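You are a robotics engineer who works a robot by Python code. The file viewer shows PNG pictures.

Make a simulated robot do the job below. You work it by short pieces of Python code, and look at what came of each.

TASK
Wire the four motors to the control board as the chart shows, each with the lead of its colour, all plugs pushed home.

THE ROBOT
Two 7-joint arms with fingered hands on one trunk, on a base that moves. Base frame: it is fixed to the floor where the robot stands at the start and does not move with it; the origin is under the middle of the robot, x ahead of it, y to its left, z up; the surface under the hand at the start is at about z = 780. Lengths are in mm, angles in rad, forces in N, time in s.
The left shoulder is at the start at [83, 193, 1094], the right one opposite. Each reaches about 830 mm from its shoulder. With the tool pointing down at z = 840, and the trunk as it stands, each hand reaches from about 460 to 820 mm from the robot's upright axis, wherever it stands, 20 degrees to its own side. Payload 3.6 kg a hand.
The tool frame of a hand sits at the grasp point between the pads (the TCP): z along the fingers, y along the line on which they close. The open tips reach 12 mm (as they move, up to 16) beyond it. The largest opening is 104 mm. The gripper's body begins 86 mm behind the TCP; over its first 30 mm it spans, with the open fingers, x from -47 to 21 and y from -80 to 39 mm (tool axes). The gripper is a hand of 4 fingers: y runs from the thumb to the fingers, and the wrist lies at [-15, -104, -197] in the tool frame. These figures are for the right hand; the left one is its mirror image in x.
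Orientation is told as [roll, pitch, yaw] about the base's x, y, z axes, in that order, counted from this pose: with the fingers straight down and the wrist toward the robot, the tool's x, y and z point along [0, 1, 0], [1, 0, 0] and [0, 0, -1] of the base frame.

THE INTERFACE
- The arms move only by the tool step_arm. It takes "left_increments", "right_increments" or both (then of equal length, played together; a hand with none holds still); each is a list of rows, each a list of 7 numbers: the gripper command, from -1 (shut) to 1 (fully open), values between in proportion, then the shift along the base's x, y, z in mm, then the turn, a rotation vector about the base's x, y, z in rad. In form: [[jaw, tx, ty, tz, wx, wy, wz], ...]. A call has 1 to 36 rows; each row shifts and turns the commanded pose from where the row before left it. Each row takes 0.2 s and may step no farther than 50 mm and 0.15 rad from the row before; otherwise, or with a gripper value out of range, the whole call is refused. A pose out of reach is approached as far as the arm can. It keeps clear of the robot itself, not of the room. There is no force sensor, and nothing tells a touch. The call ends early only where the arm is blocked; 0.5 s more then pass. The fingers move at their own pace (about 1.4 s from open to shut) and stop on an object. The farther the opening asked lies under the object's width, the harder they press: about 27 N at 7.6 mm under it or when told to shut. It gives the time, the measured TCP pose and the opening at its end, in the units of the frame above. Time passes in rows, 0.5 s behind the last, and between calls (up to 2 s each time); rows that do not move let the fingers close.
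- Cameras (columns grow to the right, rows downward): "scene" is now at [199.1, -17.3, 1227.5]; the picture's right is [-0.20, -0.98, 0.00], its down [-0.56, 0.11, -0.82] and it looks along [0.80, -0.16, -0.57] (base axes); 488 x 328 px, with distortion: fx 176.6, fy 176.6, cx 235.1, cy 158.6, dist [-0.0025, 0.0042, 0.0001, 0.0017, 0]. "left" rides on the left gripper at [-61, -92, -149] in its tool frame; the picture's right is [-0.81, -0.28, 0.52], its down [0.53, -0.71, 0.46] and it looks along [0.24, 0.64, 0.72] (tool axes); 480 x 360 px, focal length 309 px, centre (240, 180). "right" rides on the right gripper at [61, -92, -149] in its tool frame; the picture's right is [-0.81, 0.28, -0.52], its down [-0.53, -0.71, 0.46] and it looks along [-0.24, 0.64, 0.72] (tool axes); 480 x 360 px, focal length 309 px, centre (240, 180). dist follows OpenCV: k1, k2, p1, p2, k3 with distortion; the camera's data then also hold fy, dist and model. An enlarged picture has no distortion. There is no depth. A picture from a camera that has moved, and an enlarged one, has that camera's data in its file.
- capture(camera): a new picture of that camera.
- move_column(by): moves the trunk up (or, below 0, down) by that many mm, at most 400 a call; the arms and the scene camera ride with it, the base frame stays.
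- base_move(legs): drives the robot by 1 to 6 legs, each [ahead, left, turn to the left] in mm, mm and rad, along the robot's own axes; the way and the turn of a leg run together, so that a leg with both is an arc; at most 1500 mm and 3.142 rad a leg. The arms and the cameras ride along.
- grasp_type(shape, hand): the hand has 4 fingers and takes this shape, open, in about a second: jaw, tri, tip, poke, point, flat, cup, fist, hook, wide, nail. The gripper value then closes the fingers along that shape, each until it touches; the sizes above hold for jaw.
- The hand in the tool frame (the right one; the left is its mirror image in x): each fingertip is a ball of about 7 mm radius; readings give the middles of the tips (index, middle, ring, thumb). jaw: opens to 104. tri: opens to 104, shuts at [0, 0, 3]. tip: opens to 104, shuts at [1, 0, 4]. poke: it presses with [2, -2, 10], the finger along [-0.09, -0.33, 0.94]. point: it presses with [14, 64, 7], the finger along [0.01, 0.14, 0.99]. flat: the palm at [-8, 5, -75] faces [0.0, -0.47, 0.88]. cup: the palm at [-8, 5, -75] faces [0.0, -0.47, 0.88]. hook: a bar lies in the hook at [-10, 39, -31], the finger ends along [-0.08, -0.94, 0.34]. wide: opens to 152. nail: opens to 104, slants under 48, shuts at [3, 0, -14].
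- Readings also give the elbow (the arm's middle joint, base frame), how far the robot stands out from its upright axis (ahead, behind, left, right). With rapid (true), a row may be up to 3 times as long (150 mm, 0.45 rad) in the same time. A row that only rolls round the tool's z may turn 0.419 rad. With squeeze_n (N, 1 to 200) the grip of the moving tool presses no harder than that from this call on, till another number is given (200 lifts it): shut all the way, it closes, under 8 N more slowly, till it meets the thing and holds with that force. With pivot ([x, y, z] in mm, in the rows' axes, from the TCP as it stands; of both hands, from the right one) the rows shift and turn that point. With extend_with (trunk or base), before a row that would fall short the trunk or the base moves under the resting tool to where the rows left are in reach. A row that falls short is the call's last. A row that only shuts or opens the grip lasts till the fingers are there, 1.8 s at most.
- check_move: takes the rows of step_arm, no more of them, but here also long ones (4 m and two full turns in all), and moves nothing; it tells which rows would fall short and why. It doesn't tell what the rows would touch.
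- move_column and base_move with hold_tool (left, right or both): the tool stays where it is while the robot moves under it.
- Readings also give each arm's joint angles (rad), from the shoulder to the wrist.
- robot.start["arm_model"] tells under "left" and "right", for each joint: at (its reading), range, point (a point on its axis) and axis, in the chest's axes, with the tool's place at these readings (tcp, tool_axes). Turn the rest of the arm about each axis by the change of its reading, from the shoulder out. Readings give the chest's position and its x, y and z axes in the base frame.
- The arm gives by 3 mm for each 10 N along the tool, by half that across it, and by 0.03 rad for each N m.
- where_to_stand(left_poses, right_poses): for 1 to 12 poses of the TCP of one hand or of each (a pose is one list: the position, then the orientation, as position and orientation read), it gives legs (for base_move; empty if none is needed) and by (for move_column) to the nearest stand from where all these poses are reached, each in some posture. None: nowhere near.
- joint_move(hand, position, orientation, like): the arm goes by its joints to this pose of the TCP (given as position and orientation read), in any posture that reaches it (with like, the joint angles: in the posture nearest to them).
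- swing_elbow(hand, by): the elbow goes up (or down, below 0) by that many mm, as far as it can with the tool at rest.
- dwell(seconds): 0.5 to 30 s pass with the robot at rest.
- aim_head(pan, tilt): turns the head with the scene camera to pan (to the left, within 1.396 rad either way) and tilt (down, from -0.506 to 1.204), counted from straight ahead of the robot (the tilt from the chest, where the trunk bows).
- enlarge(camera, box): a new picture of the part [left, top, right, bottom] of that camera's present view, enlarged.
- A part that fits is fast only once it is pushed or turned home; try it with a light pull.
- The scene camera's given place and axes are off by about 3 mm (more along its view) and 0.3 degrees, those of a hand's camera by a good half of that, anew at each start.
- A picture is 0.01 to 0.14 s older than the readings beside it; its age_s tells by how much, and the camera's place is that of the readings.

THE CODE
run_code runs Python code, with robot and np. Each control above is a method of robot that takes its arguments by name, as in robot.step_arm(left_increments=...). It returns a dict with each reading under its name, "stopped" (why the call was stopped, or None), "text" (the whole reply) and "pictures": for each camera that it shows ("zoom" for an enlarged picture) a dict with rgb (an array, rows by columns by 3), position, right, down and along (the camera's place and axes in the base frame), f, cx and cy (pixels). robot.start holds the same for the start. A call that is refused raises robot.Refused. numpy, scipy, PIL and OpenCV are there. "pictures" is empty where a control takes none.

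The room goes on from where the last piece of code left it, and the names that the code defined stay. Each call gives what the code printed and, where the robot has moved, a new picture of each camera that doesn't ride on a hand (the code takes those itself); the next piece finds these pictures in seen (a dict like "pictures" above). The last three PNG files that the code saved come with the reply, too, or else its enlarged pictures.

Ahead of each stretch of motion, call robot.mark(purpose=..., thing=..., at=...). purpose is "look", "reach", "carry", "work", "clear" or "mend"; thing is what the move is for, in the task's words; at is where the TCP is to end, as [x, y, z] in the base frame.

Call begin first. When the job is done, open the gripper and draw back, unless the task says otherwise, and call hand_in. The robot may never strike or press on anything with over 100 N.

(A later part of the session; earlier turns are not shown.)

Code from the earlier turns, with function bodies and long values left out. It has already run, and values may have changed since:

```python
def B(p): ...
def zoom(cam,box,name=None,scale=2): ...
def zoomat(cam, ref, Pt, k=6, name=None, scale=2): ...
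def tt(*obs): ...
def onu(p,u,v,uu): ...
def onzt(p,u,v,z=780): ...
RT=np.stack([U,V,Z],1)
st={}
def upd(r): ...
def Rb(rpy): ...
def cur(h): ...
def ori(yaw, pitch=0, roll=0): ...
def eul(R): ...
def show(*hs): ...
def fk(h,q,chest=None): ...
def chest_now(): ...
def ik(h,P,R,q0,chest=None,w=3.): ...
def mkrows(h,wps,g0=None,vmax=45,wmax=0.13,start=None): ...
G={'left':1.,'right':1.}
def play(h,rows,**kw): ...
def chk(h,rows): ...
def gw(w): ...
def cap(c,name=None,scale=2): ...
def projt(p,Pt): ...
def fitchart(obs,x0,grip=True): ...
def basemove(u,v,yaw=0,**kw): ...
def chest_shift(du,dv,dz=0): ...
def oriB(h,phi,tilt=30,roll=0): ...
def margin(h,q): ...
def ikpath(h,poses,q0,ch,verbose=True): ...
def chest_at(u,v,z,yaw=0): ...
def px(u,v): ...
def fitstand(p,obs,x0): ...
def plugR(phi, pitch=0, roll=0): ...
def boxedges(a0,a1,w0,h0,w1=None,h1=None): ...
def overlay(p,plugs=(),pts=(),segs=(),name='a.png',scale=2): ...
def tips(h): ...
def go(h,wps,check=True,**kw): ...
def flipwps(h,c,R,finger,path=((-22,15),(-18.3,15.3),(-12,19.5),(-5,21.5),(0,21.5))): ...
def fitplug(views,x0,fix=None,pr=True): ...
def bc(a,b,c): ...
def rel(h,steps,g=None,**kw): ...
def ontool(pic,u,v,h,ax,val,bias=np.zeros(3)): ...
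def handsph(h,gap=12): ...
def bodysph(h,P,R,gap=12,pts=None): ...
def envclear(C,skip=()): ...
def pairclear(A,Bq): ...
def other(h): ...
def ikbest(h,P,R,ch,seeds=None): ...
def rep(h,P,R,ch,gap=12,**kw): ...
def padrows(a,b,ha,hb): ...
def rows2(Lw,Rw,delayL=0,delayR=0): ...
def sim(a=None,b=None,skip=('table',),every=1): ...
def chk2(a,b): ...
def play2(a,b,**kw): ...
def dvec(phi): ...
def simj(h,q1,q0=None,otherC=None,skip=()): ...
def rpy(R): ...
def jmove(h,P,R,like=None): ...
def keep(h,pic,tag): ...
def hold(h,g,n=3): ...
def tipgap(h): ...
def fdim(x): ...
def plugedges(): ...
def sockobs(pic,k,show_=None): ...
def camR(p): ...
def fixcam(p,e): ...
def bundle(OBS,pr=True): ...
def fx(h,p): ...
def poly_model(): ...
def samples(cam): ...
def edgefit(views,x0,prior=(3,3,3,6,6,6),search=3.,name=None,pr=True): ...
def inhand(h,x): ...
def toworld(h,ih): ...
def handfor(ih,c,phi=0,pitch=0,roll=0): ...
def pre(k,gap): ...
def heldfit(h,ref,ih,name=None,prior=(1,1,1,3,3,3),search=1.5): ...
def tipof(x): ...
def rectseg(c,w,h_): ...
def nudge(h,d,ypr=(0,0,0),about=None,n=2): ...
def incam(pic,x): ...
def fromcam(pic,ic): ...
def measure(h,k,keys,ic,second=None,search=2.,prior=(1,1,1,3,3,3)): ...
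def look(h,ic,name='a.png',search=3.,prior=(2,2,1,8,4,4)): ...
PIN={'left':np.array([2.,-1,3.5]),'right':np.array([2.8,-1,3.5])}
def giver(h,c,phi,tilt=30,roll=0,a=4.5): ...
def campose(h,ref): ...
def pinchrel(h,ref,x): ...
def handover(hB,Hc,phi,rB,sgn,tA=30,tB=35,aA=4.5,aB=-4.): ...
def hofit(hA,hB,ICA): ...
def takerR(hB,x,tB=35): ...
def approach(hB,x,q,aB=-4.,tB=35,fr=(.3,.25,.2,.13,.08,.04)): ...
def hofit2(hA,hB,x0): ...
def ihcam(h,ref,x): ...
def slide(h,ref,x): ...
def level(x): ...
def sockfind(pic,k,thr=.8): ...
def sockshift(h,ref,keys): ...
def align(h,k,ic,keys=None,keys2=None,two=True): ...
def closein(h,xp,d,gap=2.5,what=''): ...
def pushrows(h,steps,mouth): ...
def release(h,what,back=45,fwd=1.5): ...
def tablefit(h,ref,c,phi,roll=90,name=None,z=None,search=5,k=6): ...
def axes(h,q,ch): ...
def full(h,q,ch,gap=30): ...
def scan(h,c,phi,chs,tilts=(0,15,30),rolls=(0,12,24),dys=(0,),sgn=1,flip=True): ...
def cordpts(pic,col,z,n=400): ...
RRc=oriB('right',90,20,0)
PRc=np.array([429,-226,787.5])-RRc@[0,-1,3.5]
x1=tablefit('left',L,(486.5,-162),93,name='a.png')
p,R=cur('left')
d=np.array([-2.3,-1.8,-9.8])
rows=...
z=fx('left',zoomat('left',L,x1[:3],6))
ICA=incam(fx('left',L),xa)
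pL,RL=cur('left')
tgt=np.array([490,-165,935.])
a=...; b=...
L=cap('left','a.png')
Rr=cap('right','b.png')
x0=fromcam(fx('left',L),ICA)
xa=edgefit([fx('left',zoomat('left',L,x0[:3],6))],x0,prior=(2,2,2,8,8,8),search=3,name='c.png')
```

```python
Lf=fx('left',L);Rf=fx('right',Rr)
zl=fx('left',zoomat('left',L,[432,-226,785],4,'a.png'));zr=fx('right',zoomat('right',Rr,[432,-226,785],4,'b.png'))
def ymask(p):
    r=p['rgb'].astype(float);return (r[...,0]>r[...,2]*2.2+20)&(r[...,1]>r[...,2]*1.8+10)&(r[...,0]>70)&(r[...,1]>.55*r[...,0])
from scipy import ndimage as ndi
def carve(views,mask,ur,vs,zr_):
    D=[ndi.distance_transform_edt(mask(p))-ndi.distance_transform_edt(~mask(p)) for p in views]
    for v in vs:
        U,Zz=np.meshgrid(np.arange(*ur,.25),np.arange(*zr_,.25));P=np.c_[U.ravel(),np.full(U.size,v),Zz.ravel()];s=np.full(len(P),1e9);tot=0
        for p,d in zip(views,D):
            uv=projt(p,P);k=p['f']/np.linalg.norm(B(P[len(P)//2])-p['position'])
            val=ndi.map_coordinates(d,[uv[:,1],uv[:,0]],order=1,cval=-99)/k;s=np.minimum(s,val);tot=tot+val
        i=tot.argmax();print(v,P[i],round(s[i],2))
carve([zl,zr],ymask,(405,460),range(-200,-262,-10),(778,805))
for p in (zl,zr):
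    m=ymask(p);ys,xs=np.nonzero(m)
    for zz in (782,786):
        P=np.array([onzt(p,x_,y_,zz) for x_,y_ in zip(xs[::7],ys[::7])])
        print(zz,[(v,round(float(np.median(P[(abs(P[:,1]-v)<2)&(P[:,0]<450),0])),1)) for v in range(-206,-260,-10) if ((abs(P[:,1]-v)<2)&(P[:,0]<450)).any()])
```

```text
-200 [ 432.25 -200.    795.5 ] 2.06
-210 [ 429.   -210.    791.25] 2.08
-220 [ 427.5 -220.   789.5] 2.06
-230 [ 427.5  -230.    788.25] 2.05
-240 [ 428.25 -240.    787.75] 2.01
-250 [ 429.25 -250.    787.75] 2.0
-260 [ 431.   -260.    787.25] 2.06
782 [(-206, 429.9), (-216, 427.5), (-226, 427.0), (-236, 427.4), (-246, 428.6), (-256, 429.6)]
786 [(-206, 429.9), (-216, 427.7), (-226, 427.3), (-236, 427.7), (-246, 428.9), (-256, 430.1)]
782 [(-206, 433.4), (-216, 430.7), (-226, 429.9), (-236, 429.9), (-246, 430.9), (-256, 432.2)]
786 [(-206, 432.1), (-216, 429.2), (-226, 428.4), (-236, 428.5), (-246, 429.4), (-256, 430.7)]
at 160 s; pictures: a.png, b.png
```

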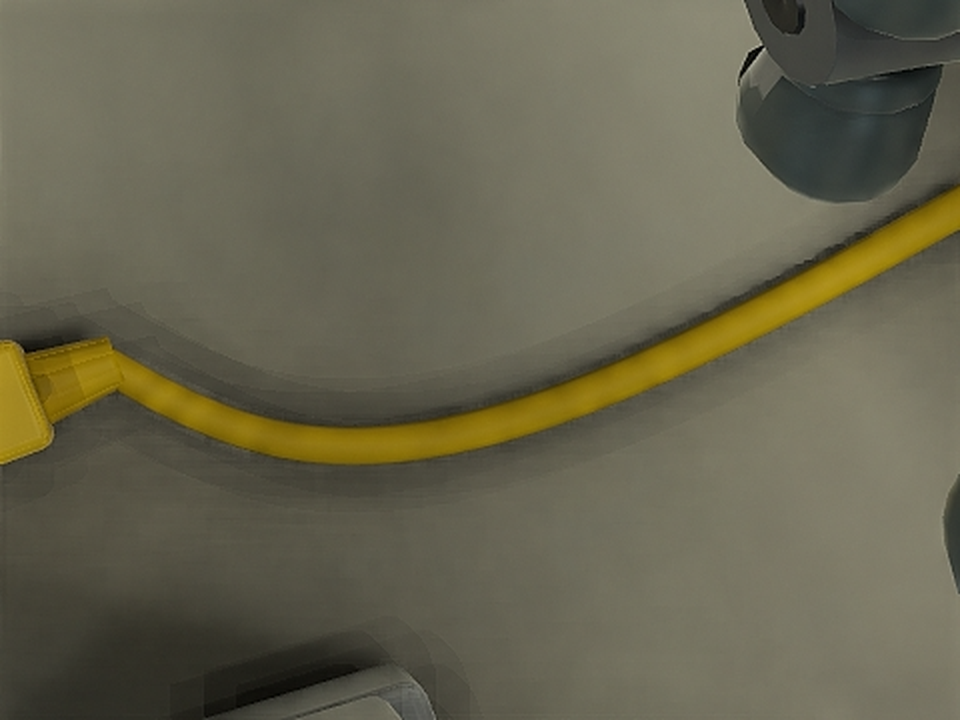

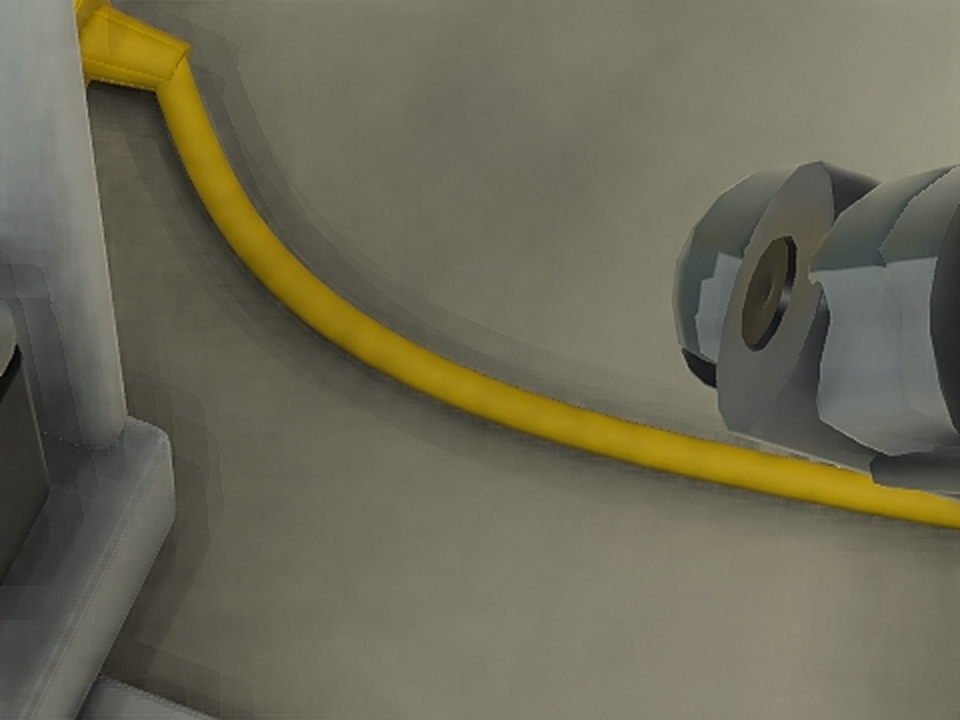

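```python
Pc=np.array([429.3,-223.,786.6])-RRc@np.array([1,0,4.])
robot.mark(purpose='reach',thing='yellow lead, cord by the near plug',at=list(B(Pc)))
b=mkrows('right',[(Pc+[0,-9,30],RRc,gw(16),26),(Pc+[0,-2,8],RRc,gw(14),12),(Pc,RRc,gw(12),4.5)])
sim(None,b)
play('right',b+[[-1.,0,0,0,0,0,0]]*4,squeeze_n=15)
show('right');print(tipgap('right'),np.round(tips('right'),1),st['right_fingertips'],tipgap('left'))
L=cap('left');Rr=cap('right')
zoomat('left',L,[429,-223,790],6,'a.png');zoomat('right',Rr,[429,-223,790],4,'b.png');
```

```text
sim 7 {'pair': (76.0, (7, 6), 2), 'left': (25.0, 'chart', 29, 0), 'right': (13.1, 'pedX', 7, 6)} ikerr {'left': 0, 'right': np.float64(0.0)}
    left [ 1.85  0.36 -0.95  1.01  1.04 -1.41  0.68] elb [ 173.   10. 1068.]
    right [ 1.34  0.2  -0.88  1.4   0.43 -1.13  0.97] elb [ 117. -503.  926.]
right p [ 428.67 -224.63  792.8 ] ypr [-0.23  0.   20.  ] w 0.2 q [1.339, 0.187, -0.869, 1.393, 0.422, -1.143, 0.967] elb [ 115.89 -499.56  924.6 ]
base [-196.32 -272.39] 0.005 chest [-139.89 -272.48 1139.7 ] pitch 0.487 stopped None t 162.6
7.3 [[ 428.3 -222.7  790.4]
 [ 424.  -249.3  838.3]
 [ 421.4 -268.6  839.6]
 [ 421.3 -224.2  789.2]] [[1.0, -0.4, 2.9], [-7.6, -4.6, -51.2], [-25.4, -7.1, -59.0], [-0.9, -7.4, 3.5]] 23.0
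at 163 s; pictures: scene, a.png, b.png
```

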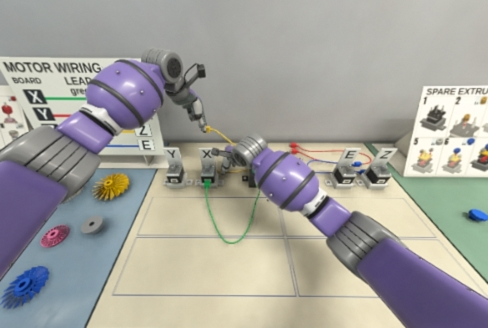

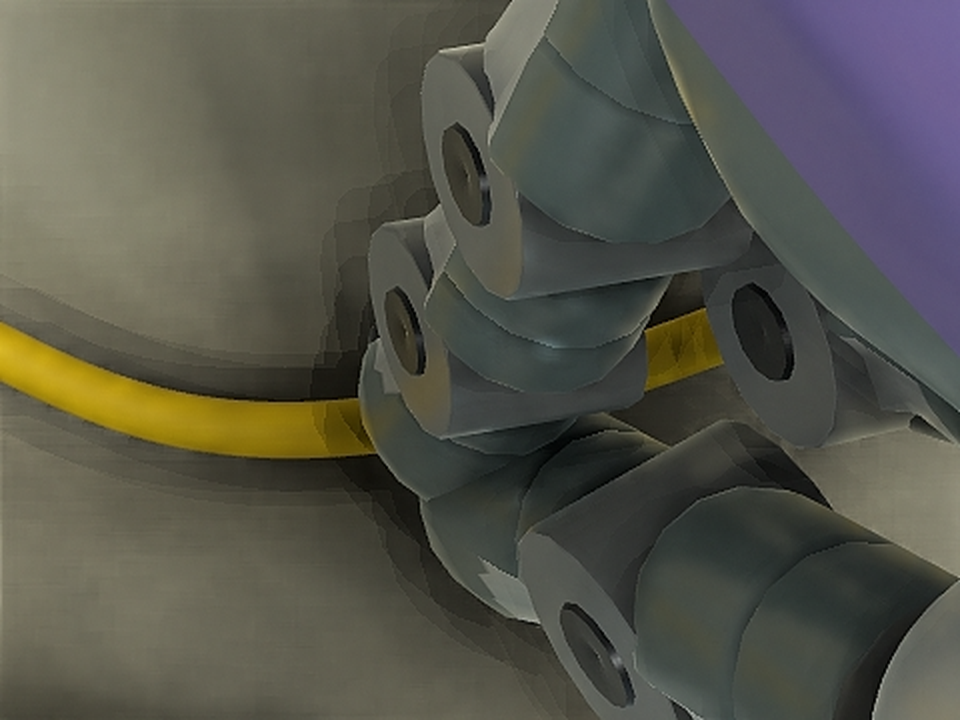

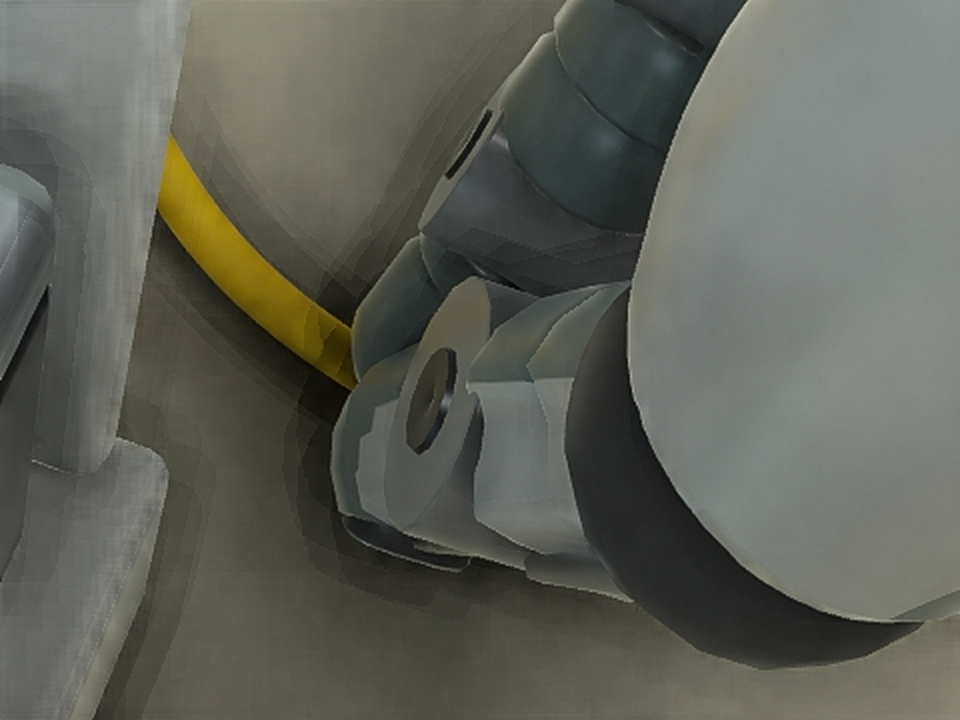

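```python
x2=tablefit('left',L,(448,-166),95,name='a.png')
ch=chest_now()
res=[]
for a_ in (-6,-15):
  for dy in (0,12,25):
    for t in (25,35,45):
      for ro in (-15,0,15):
        R=oriB('right',x2[3]+dy,t,ro);P=x2[:3]+[0,0,1.5]+a_*dvec(x2[3])-R@PIN['right']
        q,e=ikbest('right',P,R,ch,seeds=[np.array(st['right_joint angles'])]);C=full('right',q,ch,20);cl=envclear(C,skip=('table',))[0]
        res.append((cl[0],a_,dy,t,ro,round(e,1),cl[1:],round(float((C[:,2]-C[:,3]).min()),1),eul(R).round().tolist(),q.round(2).tolist()))
for r in sorted(res,reverse=True)[:24]:print(r)
```

```text
edgefit [ 444.36 -162.83  789.08   92.53    1.34   93.76] n [174]
(9.9, -15, 25, 25, 15, np.float64(4.1), ('pedX', 8), 778.8, [28.0, 15.0, 25.0], [1.79, -0.21, -0.85, 0.21, 1.2, -1.05, -0.06])
(9.1, -15, 12, 35, 15, np.float64(0.0), ('pedX', 9), 777.5, [15.0, 15.0, 35.0], [1.66, 0.05, -1.09, 0.7, 1.34, -0.94, 0.45])
(8.8, -6, 12, 35, 15, np.float64(0.0), ('pedX', 9), 777.5, [15.0, 15.0, 35.0], [1.7, 0.04, -1.21, 0.67, 1.44, -0.89, 0.46])
(8.4, -15, 12, 25, 15, np.float64(0.0), ('plateX', 12), 777.9, [15.0, 15.0, 25.0], [1.75, 0.01, -1.28, 0.68, 1.33, -0.95, 0.52])
(8.1, -6, 25, 25, 15, np.float64(5.9), ('pedX', 8), 779.2, [28.0, 15.0, 25.0], [1.79, -0.23, -0.8, 0.2, 1.14, -1.05, -0.05])
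(7.9, -15, 12, 45, 15, np.float64(0.0), ('pedX', 9), 777.1, [15.0, 15.0, 45.0], [1.61, 0.07, -1.02, 0.68, 1.48, -0.88, 0.37])
(7.5, -6, 12, 45, 15, np.float64(0.0), ('pedX', 9), 777.1, [15.0, 15.0, 45.0], [1.62, 0.05, -1.05, 0.66, 1.5, -0.87, 0.37])
(7.3, -15, 25, 35, 0, np.float64(0.0), ('pedX', 9), 781.9, [28.0, 0.0, 35.0], [1.57, 0.08, -0.95, 0.75, 1.42, -0.85, 0.0])
(6.9, -6, 25, 35, 0, np.float64(0.0), ('pedX', 9), 781.9, [28.0, 0.0, 35.0], [1.59, 0.07, -1.03, 0.73, 1.49, -0.81, 0.01])
(6.5, -15, 25, 35, 15, np.float64(8.8), ('pedX', 7), 779.6, [28.0, 15.0, 35.0], [1.76, -0.17, -0.73, 0.2, 1.26, -1.06, -0.11])
(6.4, -15, 25, 25, 0, np.float64(0.0), ('pedX', 9), 782.3, [28.0, 0.0, 25.0], [1.56, 0.08, -0.96, 0.89, 1.13, -0.89, 0.18])
(5.9, -15, 0, 35, 15, np.float64(0.0), ('pedX', 9), 777.5, [3.0, 15.0, 35.0], [1.52, 0.09, -0.92, 0.96, 0.94, -0.99, 0.84])
(4.9, -6, 25, 35, 15, np.float64(10.3), ('pedX', 8), 779.9, [28.0, 15.0, 35.0], [1.75, -0.19, -0.69, 0.2, 1.22, -1.06, -0.09])
(4.7, -6, 25, 25, 0, np.float64(0.0), ('plateX', 12), 782.3, [28.0, 0.0, 25.0], [1.59, 0.08, -1.03, 0.87, 1.18, -0.85, 0.2])
(3.9, -15, 0, 45, 15, np.float64(0.0), ('pedX', 9), 777.1, [3.0, 15.0, 45.0], [1.41, 0.1, -0.77, 0.99, 0.97, -0.92, 0.77])
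(3.5, -6, 0, 45, 15, np.float64(0.0), ('pedX', 9), 777.1, [3.0, 15.0, 45.0], [1.44, 0.09, -0.82, 0.97, 1.0, -0.89, 0.8])
(3.3, -6, 12, 25, 15, np.float64(0.0), ('plateX', 12), 777.9, [15.0, 15.0, 25.0], [1.77, -0.01, -1.32, 0.65, 1.36, -0.93, 0.52])
(2.1, -15, 25, 25, -15, np.float64(0.0), ('pedX', 9), 778.1, [28.0, -15.0, 25.0], [1.32, 0.12, -0.74, 1.12, 0.95, -0.75, 0.05])
(2.0, -15, 25, 45, 15, np.float64(14.3), ('pedX', 7), 780.9, [28.0, 15.0, 45.0], [1.72, -0.14, -0.63, 0.2, 1.35, -1.08, -0.14])
(2.0, -15, 12, 35, 0, np.float64(0.0), ('pedX', 9), 781.9, [15.0, 0.0, 35.0], [1.39, 0.1, -0.76, 1.04, 0.92, -0.87, 0.43])
(2.0, -15, 12, 25, 0, np.float64(0.0), ('pedX', 9), 782.3, [15.0, 0.0, 25.0], [1.44, 0.09, -0.86, 1.09, 0.76, -0.94, 0.57])
(1.7, -6, 25, 25, -15, np.float64(0.0), ('pedX', 9), 778.1, [28.0, -15.0, 25.0], [1.33, 0.1, -0.74, 1.11, 0.93, -0.74, 0.06])
(1.6, -6, 12, 35, 0, np.float64(0.0), ('pedX', 9), 781.9, [15.0, 0.0, 35.0], [1.41, 0.1, -0.81, 1.03, 0.94, -0.84, 0.47])
(0.7, -6, 25, 45, 15, np.float64(15.5), ('pedX', 7), 781.2, [28.0, 15.0, 45.0], [1.72, -0.15, -0.62, 0.2, 1.33, -1.07, -0.13])
at 163 s; pictures: a.png
```

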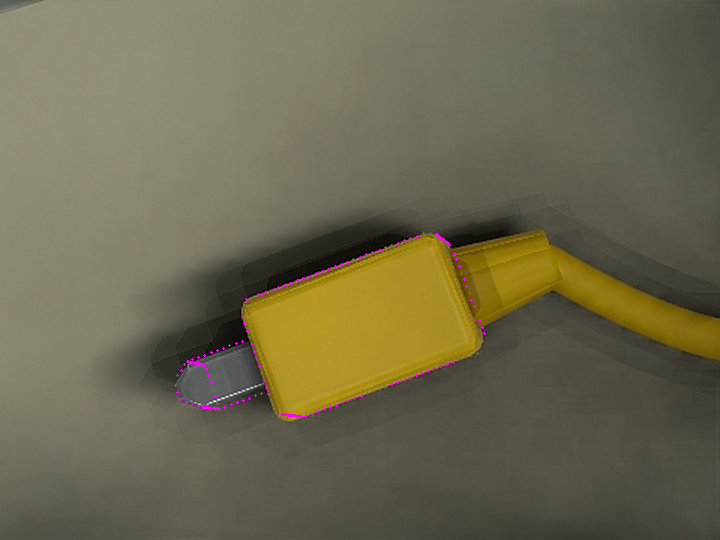

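```python
pR,RR0=cur('right')
for dy,t,ro,zz in ((16,33,9,3.),(16,30,12,3.5),(20,30,8,3.)):
    R2=oriB('right',x2[3]+dy,t,ro);P2=x2[:3]+[2,0,zz]-4*dvec(x2[3])-R2@PIN['right']
    Pm=P2-28*R2[:,2]+[3,0,0]
    b=mkrows('right',[(pR+[1,-2,8],RR0,gw(8),8),(Pm,R2,gw(20),20),(P2,R2,gw(19),10)])
    print(P2,eul(R2));sim(None,b);chk('right',b)
    C=bodysph('right',P2,R2,19);print(np.round(C[[0,7,8,9,10,11,12,6,23,27]],0).tolist())
```

```text
[ 449.04 -170.47  793.31] [18.53  9.   33.  ]
sim 9 {'pair': (44.2, (0, 6), 5), 'left': (24.9, 'chart', 26, 0), 'right': (9.1, 'plateX', 12, 8)} ikerr {'left': 0, 'right': np.float64(0.0)}
    left [ 1.85  0.36 -0.95  1.01  1.04 -1.4   0.68] elb [ 171.   10. 1070.]
    right [ 1.53 -0.04 -0.71  0.74  0.98 -1.01  0.29] elb [ 151. -433.  979.]
every row is in reach
right fingertips at the last pose, as now bent (base frame): [[979.0, -91.0, 789.0], [978.0, -129.0, 830.0], [973.0, -147.0, 828.0], [972.0, -93.0, 789.0]]
[[463.0, -164.0, 788.0, 7.0], [432.0, -174.0, 793.0, 8.0], [431.0, -181.0, 803.0, 8.0], [428.0, -188.0, 813.0, 10.0], [428.0, -199.0, 829.0, 9.0], [426.0, -210.0, 845.0, 12.0], [427.0, -221.0, 869.0, 20.0], [498.0, -190.0, 855.0, 13.0], [482.0, -229.0, 871.0, 33.0], [388.0, -226.0, 979.0, 27.0]]
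[ 449.12 -170.36  793.96] [18.53 12.   30.  ]
sim 9 {'pair': (36.9, (0, 23), 5), 'left': (24.9, 'chart', 26, 0), 'right': (8.3, 'plateX', 12, 8)} ikerr {'left': 0, 'right': np.float64(0.0)}
    left [ 1.85  0.36 -0.95  1.01  1.04 -1.4   0.68] elb [ 171.   10. 1070.]
    right [ 1.59 -0.08 -0.72  0.65  0.95 -1.06  0.29] elb [ 158. -419.  995.]
every row is in reach
right fingertips at the last pose, as now bent (base frame): [[979.0, -91.0, 790.0], [980.0, -127.0, 832.0], [975.0, -146.0, 832.0], [972.0, -93.0, 790.0]]
[[463.0, -164.0, 788.0, 7.0], [432.0, -174.0, 795.0, 8.0], [431.0, -181.0, 805.0, 8.0], [429.0, -187.0, 816.0, 10.0], [429.0, -197.0, 832.0, 9.0], [428.0, -206.0, 849.0, 12.0], [430.0, -216.0, 873.0, 20.0], [500.0, -185.0, 855.0, 13.0], [485.0, -223.0, 874.0, 33.0], [394.0, -214.0, 985.0, 27.0]]
[ 449.26 -170.21  793.55] [22.53  8.   30.  ]
sim 9 {'pair': (36.1, (0, 23), 5), 'left': (24.9, 'chart', 26, 0), 'right': (8.9, 'plateX', 12, 8)} ikerr {'left': 0, 'right': np.float64(0.0)}
    left [ 1.85  0.36 -0.95  1.01  1.04 -1.4   0.68] elb [ 171.   10. 1070.]
    right [ 1.57 -0.06 -0.72  0.68  1.   -1.02  0.19] elb [ 155. -426.  988.]
every row is in reach
right fingertips at the last pose, as now bent (base frame): [[979.0, -91.0, 789.0], [980.0, -127.0, 832.0], [976.0, -146.0, 831.0], [972.0, -93.0, 789.0]]
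[[463.0, -163.0, 788.0, 7.0], [433.0, -175.0, 793.0, 8.0], [432.0, -182.0, 803.0, 8.0], [429.0, -189.0, 814.0, 10.0], [429.0, -199.0, 830.0, 9.0], [427.0, -209.0, 847.0, 12.0], [429.0, -219.0, 870.0, 20.0], [497.0, -183.0, 858.0, 13.0], [483.0, -223.0, 875.0, 33.0], [386.0, -222.0, 980.0, 27.0]]
at 163 s; pictures: scene
```

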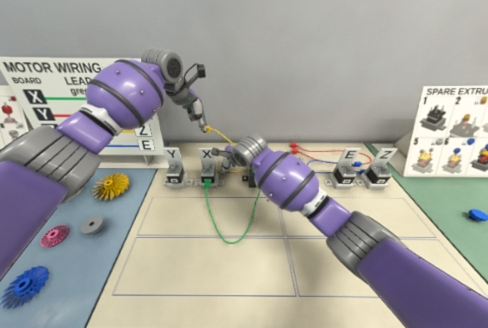

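```python
R2=oriB('right',x2[3]+16,33,9);P2=x2[:3]+[2,0,3.5]-4*dvec(x2[3])-R2@PIN['right'];Pm=P2-28*R2[:,2]+[3,0,0]
a,b=rows2([([508,-172,995],None,-1,16)],[(pR+[1,-2,8],RR0,gw(8),8),(Pm,R2,gw(20),20),(P2-6*R2[:,2],R2,gw(19),11)])
sim(a,b)
if chk2(a,b):
    robot.mark(purpose='mend',thing='yellow lead, near plug (the cord pinch missed)',at=list(B(P2)))
    play2(a,b);show();print(tipgap('left'),np.round(tips('right'),1))
    L=cap('left','a.png');Rr=cap('right','b.png')
    xr=tablefit('right',Rr,x2[:2]+[2,0],x2[3],name='c.png');pinchrel('right',Rr,xr)
```

```text
sim 9 {'pair': (78.8, (7, 24), 5), 'left': (27.1, 'chart', 29, 0), 'right': (10.0, 'pedX', 7, 2)} ikerr {'left': np.float64(0.0), 'right': np.float64(0.0)}
    left [ 2.02  0.25 -0.93  0.77  1.07 -1.45  0.59] elb [ 184.  -24. 1118.]
    right [ 1.54 -0.03 -0.71  0.75  0.99 -1.03  0.3 ] elb [ 152. -435.  981.]
reach ok
left p [ 510.54 -172.65  993.4 ] ypr [  4.07  14.67 -16.04] w 9.1 q [2.014, 0.243, -0.922, 0.763, 1.054, -1.454, 0.586] elb [ 184.95  -27.88 1119.2 ]
right p [ 450.91 -175.21  795.8 ] ypr [18.74  9.05 32.77] w 18.2 q [1.545, -0.019, -0.745, 0.754, 1.009, -1.014, 0.302] elb [ 154.43 -438.38  982.7 ]
base [-196.28 -272.48] 0.005 chest [-139.05 -273.85 1139.5 ] pitch 0.488 stopped None t 164.9
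23.0 [[ 466.1 -168.4  788.6]
 [ 463.3 -205.7  831.5]
 [ 466.  -223.9  828.9]
 [ 432.9 -179.5  796.8]]
edgefit [ 445.74 -160.48  789.32   85.71    1.58   92.51] n [205]
pinch in plug axes [-11.39   5.92   4.66] pinch line [ 0.39 -0.1   0.91]
at 165 s; pictures: scene, a.png, b.png, c.png
```

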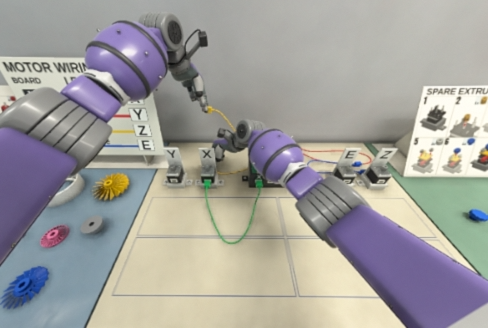

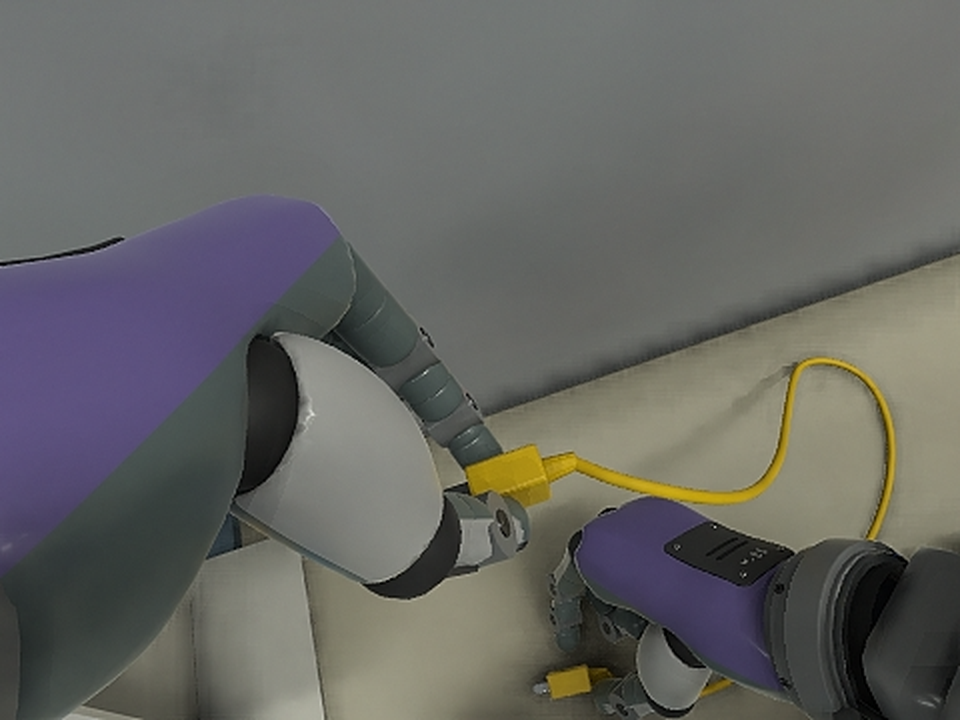

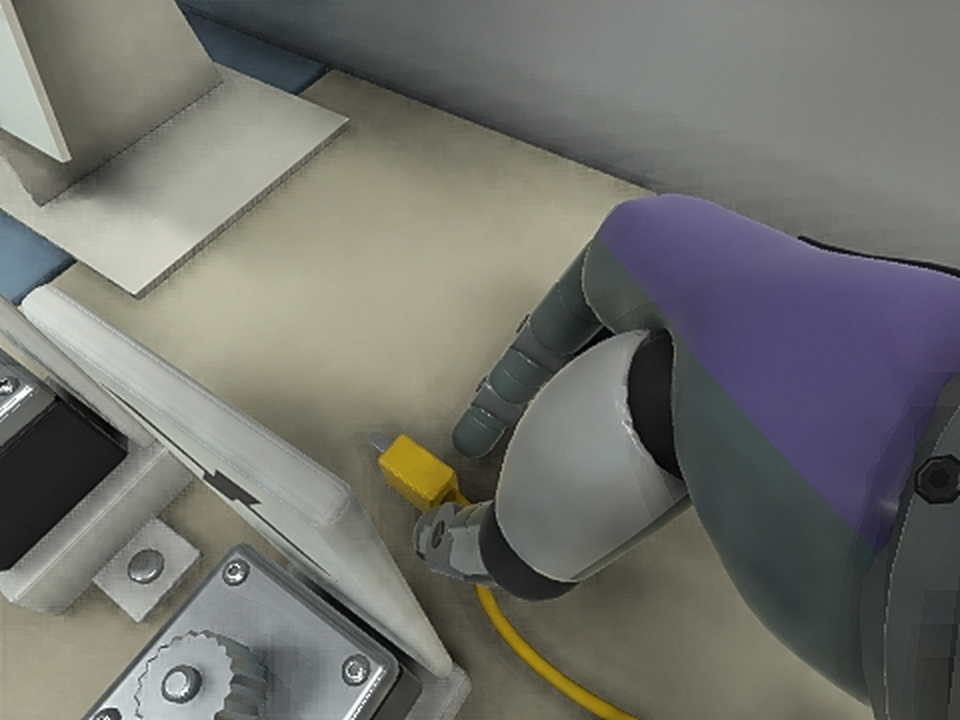

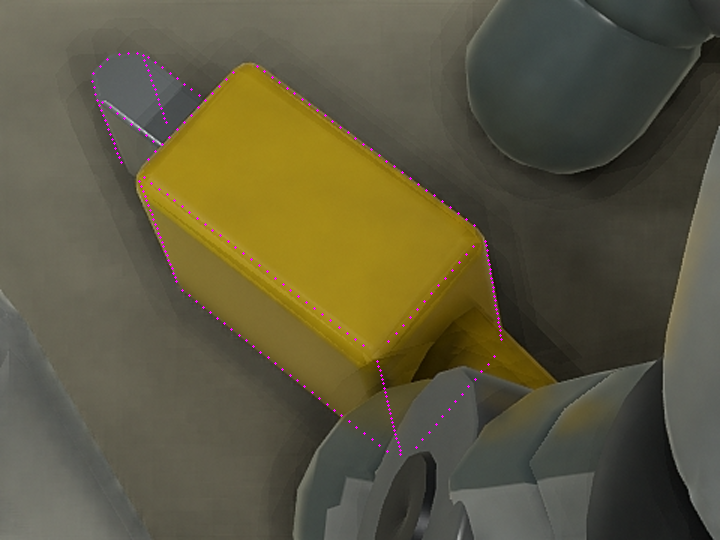

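```python
p,R=cur('right');d=np.array([1.,10.,-1.5])
robot.mark(purpose='reach',thing='yellow lead, near plug',at=list(B(p+d)))
rows=[[gw(19),*map(float,RT@(d*.55)),0,0,0],[gw(19),*map(float,RT@(d*.45)),0,0,0],[gw(16),*map(float,RT@[-1,0,-.7]),0,0,0],[-1.,*map(float,RT@[-1,0,-.8]),0,0,0]]+[[-1.,0,0,0,0,0,0]]*3
play('right',rows,squeeze_n=15)
show('right');print(tipgap('right'),np.round(tips('right'),1),tipgap('left'))
Rr=cap('right');L=cap('left')
zz=fx('right',zoomat('right',Rr,xr[:3],6));xr2=edgefit([zz],np.r_[xr[:3],100,0,97],prior=(3,3,1.5,15,10,12),search=4,name='a.png');pinchrel('right',Rr,xr2)
zoomat('left',L,xr[:3],6,'b.png');
```

```text
right p [ 451.54 -164.94  793.  ] ypr [18.74  9.05 32.89] w 11.8 q [1.576, -0.021, -0.852, 0.723, 1.093, -0.962, 0.328] elb [ 157.38 -437.38  987.2 ]
base [-196.28 -272.48] 0.005 chest [-139.18 -273.8  1139.7 ] pitch 0.488 stopped None t 166.9
19.1 [[ 458.9 -160.6  789.8]
 [ 466.6 -200.2  838. ]
 [ 470.4 -217.8  833.8]
 [ 441.4 -167.   793.9]] 23.0
edgefit [ 444.08 -163.55  789.19   97.29    0.95   95.53] n [108]
pinch in plug axes [1.83 4.01 3.22] pinch line [ 0.2  -0.06  0.98]
at 167 s; pictures: scene, a.png, b.png
```

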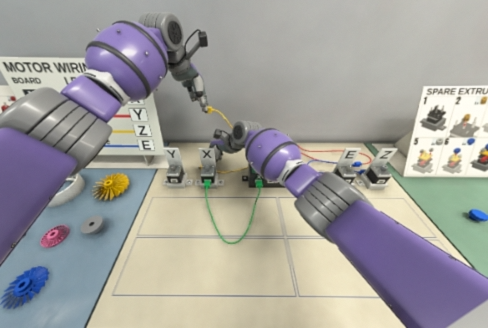

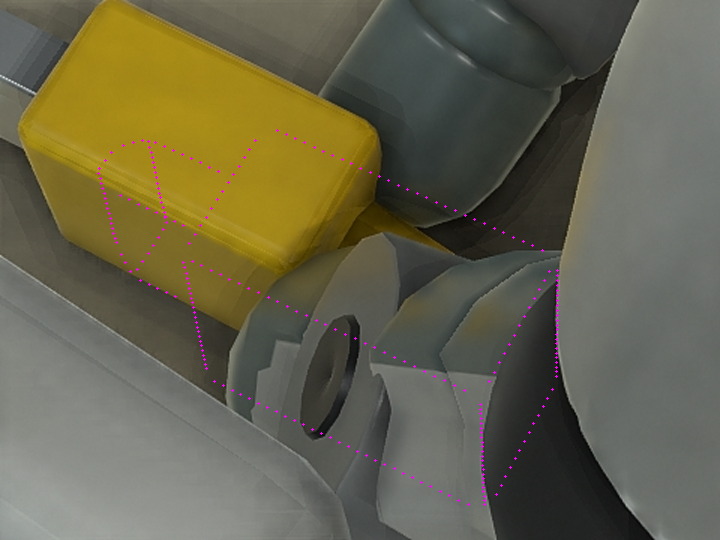

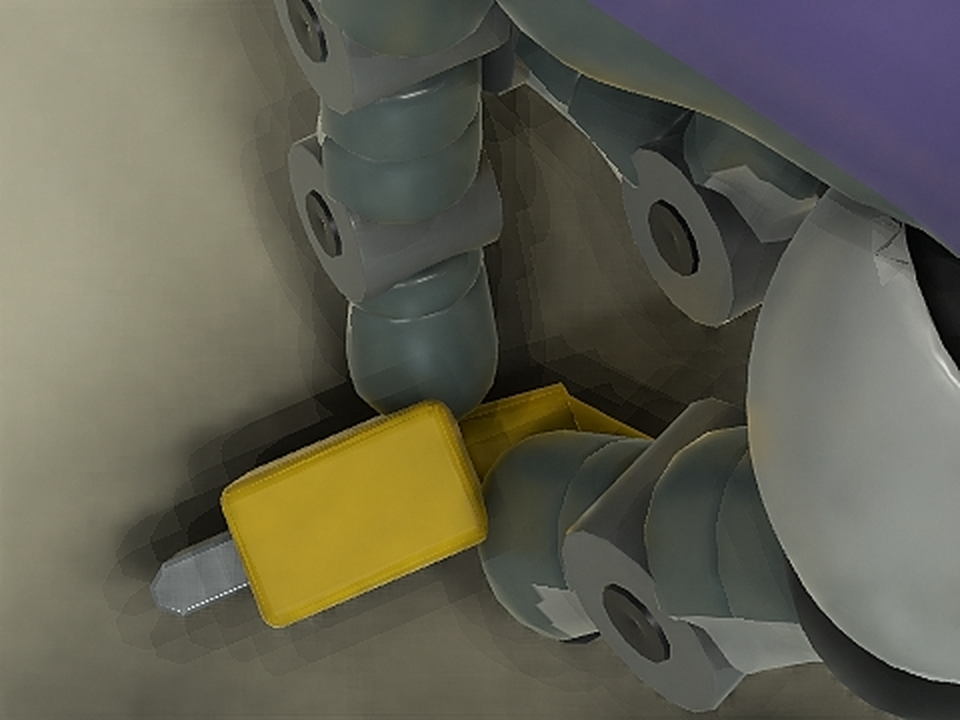

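```python
p,R=cur('right')
robot.mark(purpose='carry',thing='yellow lead, near plug',at=list(B(p+[4,-12,40])))
rel('right',[(1,-1,5),(1,-3,9),(1,-4,13),(1,-4,13)])
show('right');print(tipgap('right'),tipgap('left'))
Rr=cap('right');L=cap('left');p,R=cur('right')
zoomat('right',Rr,p+[0,12,-3],4,'a.png');zoomat('left',L,p+[0,8,-3],5,'b.png');
```

```text
right p [ 452.92 -177.48  833.4 ] ypr [18.74  9.05 32.77] w 8.5 q [1.609, 0.031, -0.836, 0.831, 1.086, -1.052, 0.393] elb [ 160.82 -452.29  996.2 ]
base [-196.28 -272.48] 0.005 chest [-139.05 -273.85 1139.6 ] pitch 0.488 stopped None t 168.8
17.9 23.0
at 169 s; pictures: scene, a.png, b.png
```

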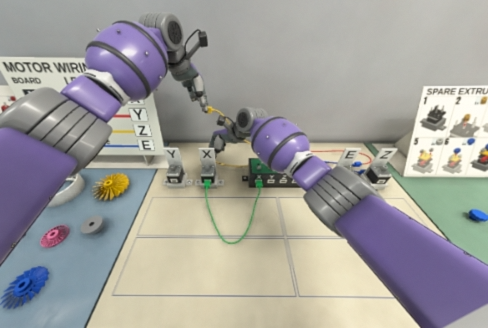

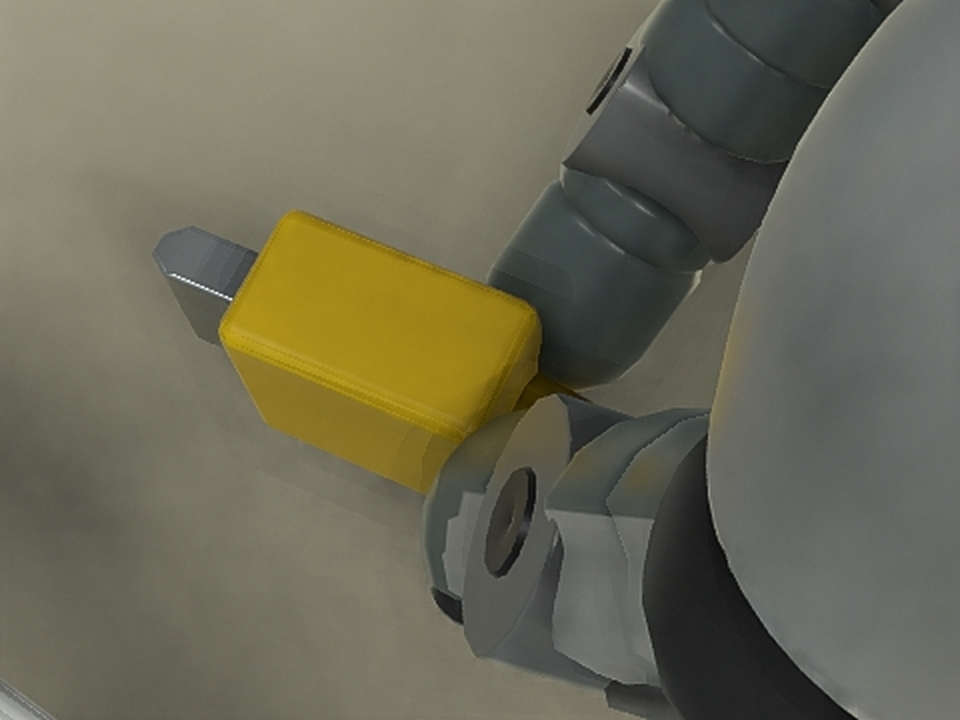

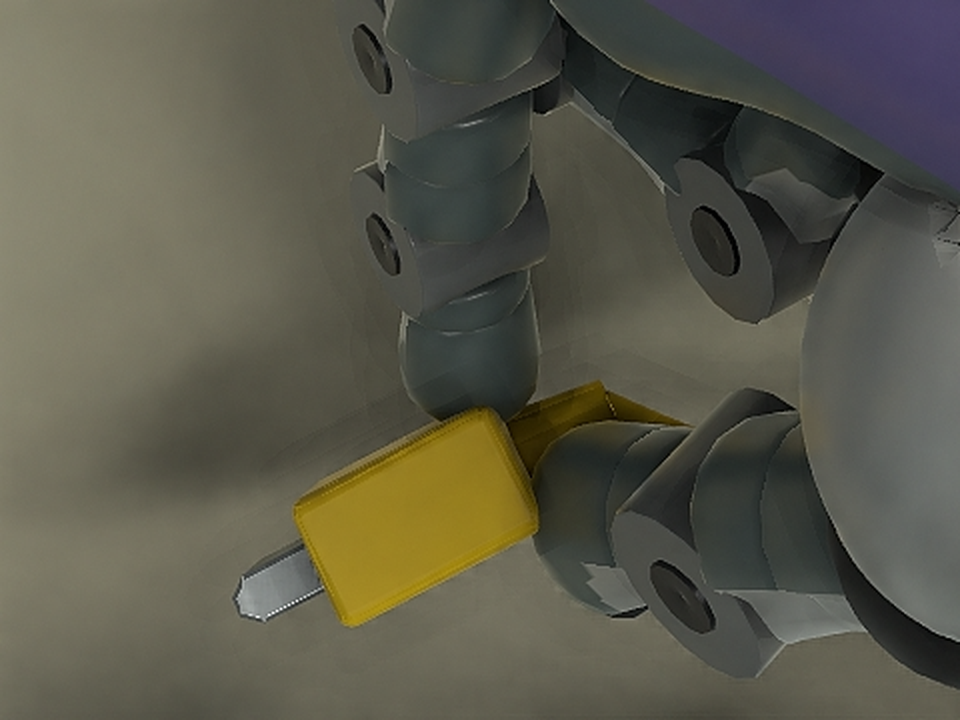

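```python
pL,RL=cur('left');pR,RR0=cur('right')
Rr1=oriB('right',100,28,-8);Rl1=ori(4,2,-22)
a,b=rows2([([495,-160,1030],None,-1,14),([450,-140,1085],Rl1,-1,18)],[([452,-215,875],None,-1,25),([430,-275,950],None,-1,35),([385,-300,1050],Rr1,-1,35)])
chk2(a,b);sim(a,b)
ch2=chest_at(-250,-300,1203)
(PA,RA),(PB,RB)=handover('right',[235,-330,940],70,35,-1,tA=20)
qa,Ca=rep('left',PA,RA,ch2);qb,Cb=rep('right',PB,RB,ch2);print(eul(RA),eul(RB),pairclear(Ca,Cb))
for c_ in ([200,-430,793],[180,-470,793],[220,-400,793]):
    rep('right',c_,oriB('right',100,30,0),ch2)
    P,R=giver('left',np.array(c_)+[0,12,-3],90,30,0);rep('left',P,R,ch2)
for P,R,h in (([200,-170,1100],Rl1,'left'),([170,-380,1060],Rr1,'right')):rep(h,P,R,ch2)
```

```text
reach ok
sim 10 {'pair': (71.6, (7, 23), 0), 'left': (45.9, 'chart', 30, 0), 'right': (20.0, 'plateX', 9, 0)} ikerr {'left': np.float64(0.0), 'right': np.float64(0.0)}
    left [ 1.93  0.57 -0.79  1.45  1.09 -1.53  0.85] elb [ 149.   72. 1100.]
    right [ 1.63  0.52 -0.66  1.85  0.98 -1.4   0.91] elb [ 139. -605. 1021.]
  left q [ 0.67  0.63 -0.89  2.09 -0.77 -0.39  1.53] err 0.0 marg 0.42 elb [-99.  57. 944.] wr [  68. -178.  963.] [(146.1, 'board', 7), (150.5, 'sinks', 0)]
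  right q [ 1.17  0.62 -0.75  1.94  1.05 -1.51  1.65] err 0.0 marg 0.5 elb [  13. -657. 1019.] wr [ 193. -457. 1126.] [(123.5, 'board', 4), (124.3, 'sinks', 4)]
[-20. -55. -20.] [-20.  35.  35.] (2.4, (7, 7))
  right q [ 0.67  0.92 -0.73  1.92  0.9  -0.67  0.69] err 0.0 marg 0.59 elb [-113. -729. 1003.] wr [ 117. -558.  956.] [(104.7, 'board', 21), (118.5, 'sinks', 21)]
  left q [ 0.8   0.24 -1.    1.8   0.09 -1.09  1.29] err 0.0 marg 0.64 elb [-54. -58. 916.] wr [  97. -302.  957.] [(114.9, 'board', 6), (126.1, 'sinks', 6)]
  right q [ 0.63  1.08 -0.76  1.95  1.01 -0.54  0.65] err 0.0 marg 0.56 elb [-130. -758. 1039.] wr [  97. -598.  956.] [(130.3, 'board', 21), (140.8, 'pedE', 21)]
  left q [ 0.79  0.14 -1.06  1.77 -0.01 -1.13  1.35] err 0.0 marg 0.54 elb [-57. -89. 911.] wr [  77. -342.  957.] [(134.8, 'board', 6), (146.0, 'sinks', 6)]
  right q [ 0.72  0.79 -0.73  1.87  0.84 -0.75  0.7 ] err 0.0 marg 0.64 elb [ -94. -701.  981.] wr [ 137. -528.  956.] [(84.7, 'board', 21), (96.7, 'sinks', 21)]
  left q [ 0.81  0.3  -0.95  1.8   0.17 -1.05  1.24] err 0.0 marg 0.7 elb [-51. -38. 922.] wr [ 117. -272.  957.] [(95.0, 'board', 4), (106.1, 'sinks', 6)]
  left q [ 1.62  1.02 -0.82  2.31  1.23 -1.52  1.36] err 0.0 marg 0.2 elb [  -9.  147. 1150.] wr [  96.  -89. 1281.] [(219.7, 'chart', 21), (253.9, 'plateX', 0)]
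  right q [ 1.02  0.78 -0.37  2.48  0.99 -1.48  1.05] err 0.0 marg 0.04 elb [ -33. -704. 1023.] wr [  64. -506. 1211.] [(267.0, 'sinks', 0), (267.3, 'board', 0)]
at 169 s; pictures: scene
```

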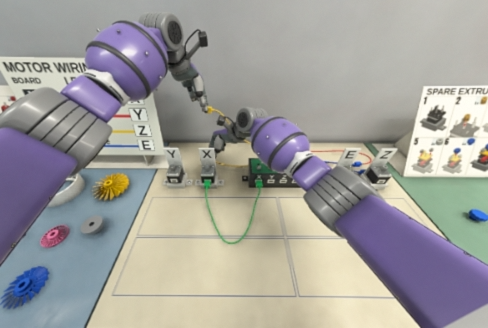

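```python
robot.mark(purpose='carry',thing='yellow lead',at=list(B([385,-300,1115])))
play2(a,b)
upd(robot.move_column(by=65))
show();print(tipgap('left'),tipgap('right'))
sc=cap('scene');zoom('scene',[110,40,380,222],'a.png');L=cap('left','b.png');Rr=cap('right','c.png')
```

```text
left p [ 448.73 -139.99 1151.2 ] ypr [  4.18   1.83 -22.06] w 7.8 q [1.731, 0.421, -0.532, 1.389, 0.876, -1.655, 0.728] elb [ 149.96   33.35 1137.6 ]
right p [ 387.33 -298.81 1112.9 ] ypr [ 9.91 -7.85 28.19] w 8.2 q [1.48, 0.412, -0.543, 1.787, 0.902, -1.475, 0.799] elb [ 129.01 -574.82 1069.7 ]
base [-196.28 -272.48] 0.005 chest [-151.98 -272.67 1205.  ] pitch 0.407 stopped None t 173.3
22.3 17.9
at 175 s; pictures: scene, a.png, b.png, c.png
```

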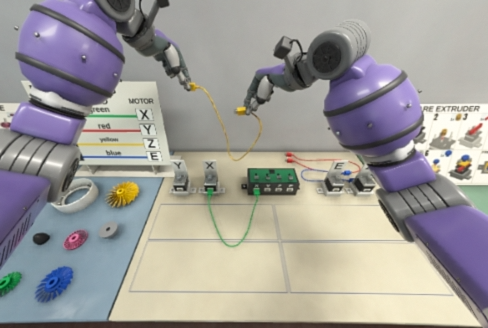

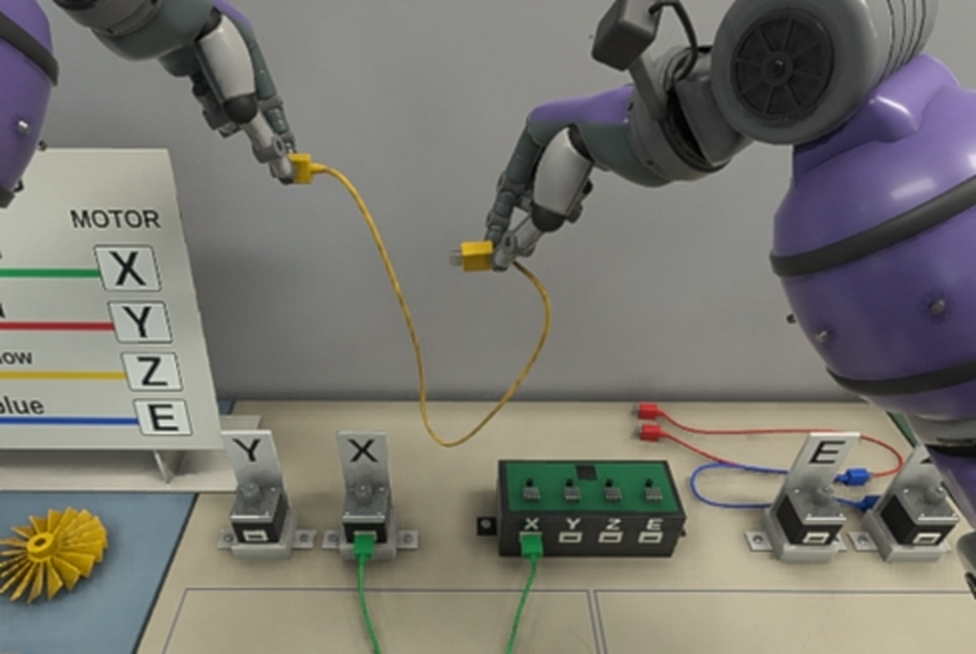

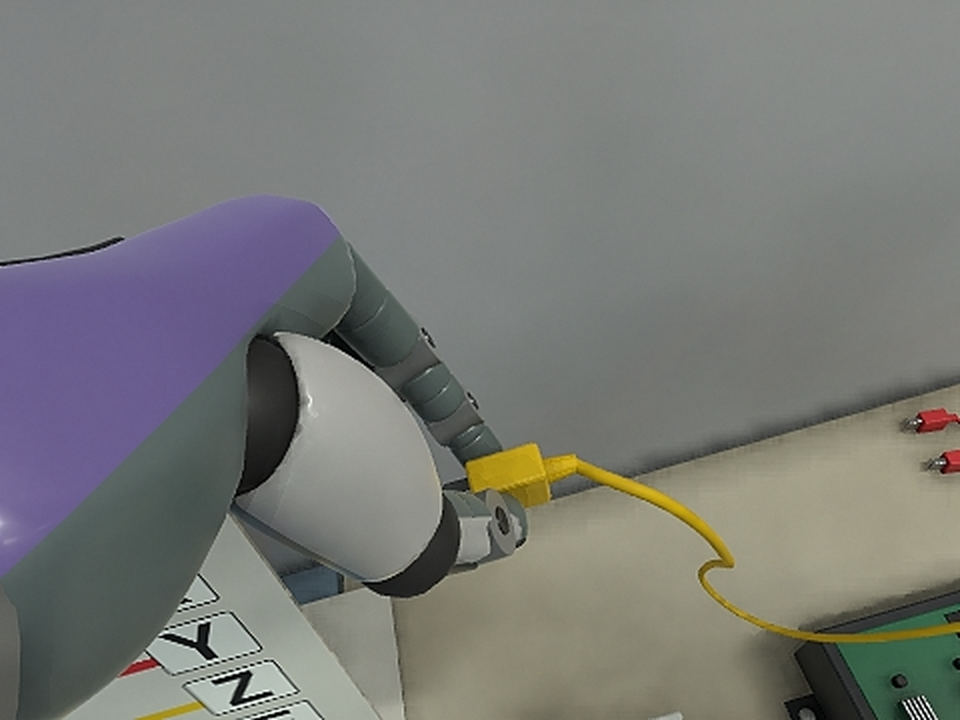

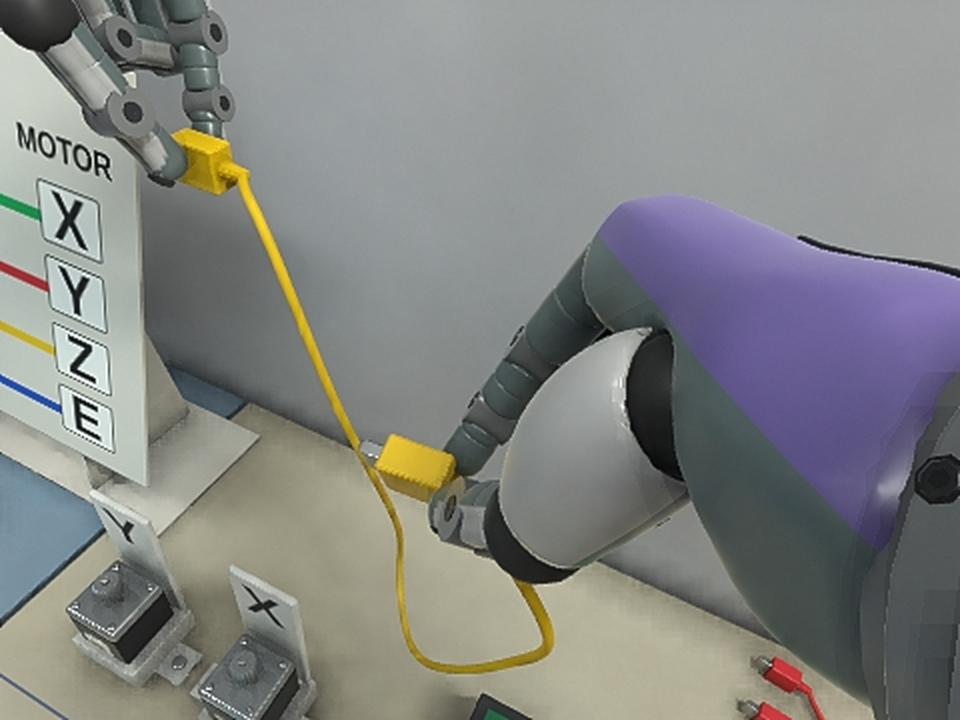

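```python
Lf=fx('left',L);Rf=fx('right',Rr)
zs=zoom('scene',[110,40,380,222])
print('bottom',tt((zs,445,443),(Rf,440,668)))
p,R=cur('right');zz=fx('right',zoomat('right',Rr,p+[0,15,-3],5))
x0=np.r_[p+R@PIN['right']+15*dvec(95),92,0,85]
x=edgefit([zz],x0,prior=(5,5,5,15,15,15),search=6,pr=False);x=edgefit([zz],np.r_[x[:3]*.7+x0[:3]*.3,x[3:]],prior=(2,2,2,10,10,10),search=3,name='a.png');pinchrel('right',Rr,x)
IH2=ihcam('right',Rr,x);IC2=incam(zz,x)
x0=fromcam(Lf,ICA);xa=edgefit([fx('left',zoomat('left',L,x0[:3],6))],x0,prior=(2,2,2,8,8,8),search=3,name='b.png');pinchrel('left',L,xa);ICA=incam(Lf,xa);IH1=ihcam('left',L,xa)
ZRB=zoomat('scene',sc,[490,-650,785],5,'c.png')
P2,R2=handfor(IH2,[190,-470,790.],95,0,90);print(P2,eul(R2))
```

```text
bottom (array([ 436.16, -271.32,  861.74]), [10.8, 10.8])
edgefit [ 384.98 -280.52 1107.94   97.41    0.08   85.42] n [149]
pinch in plug axes [-13.37   6.42  -0.97] pinch line [0.04 0.06 1.  ]
edgefit [ 447.89 -145.81 1148.04   92.57   -0.83   90.83] n [161]
pinch in plug axes [ 5.93  0.64 -0.9 ] pinch line [ 0.03 -0.02  1.  ]
[ 191.61 -487.38  798.22] [ 7.37 -3.46 28.39]
at 176 s; pictures: a.png, b.png, c.png
```

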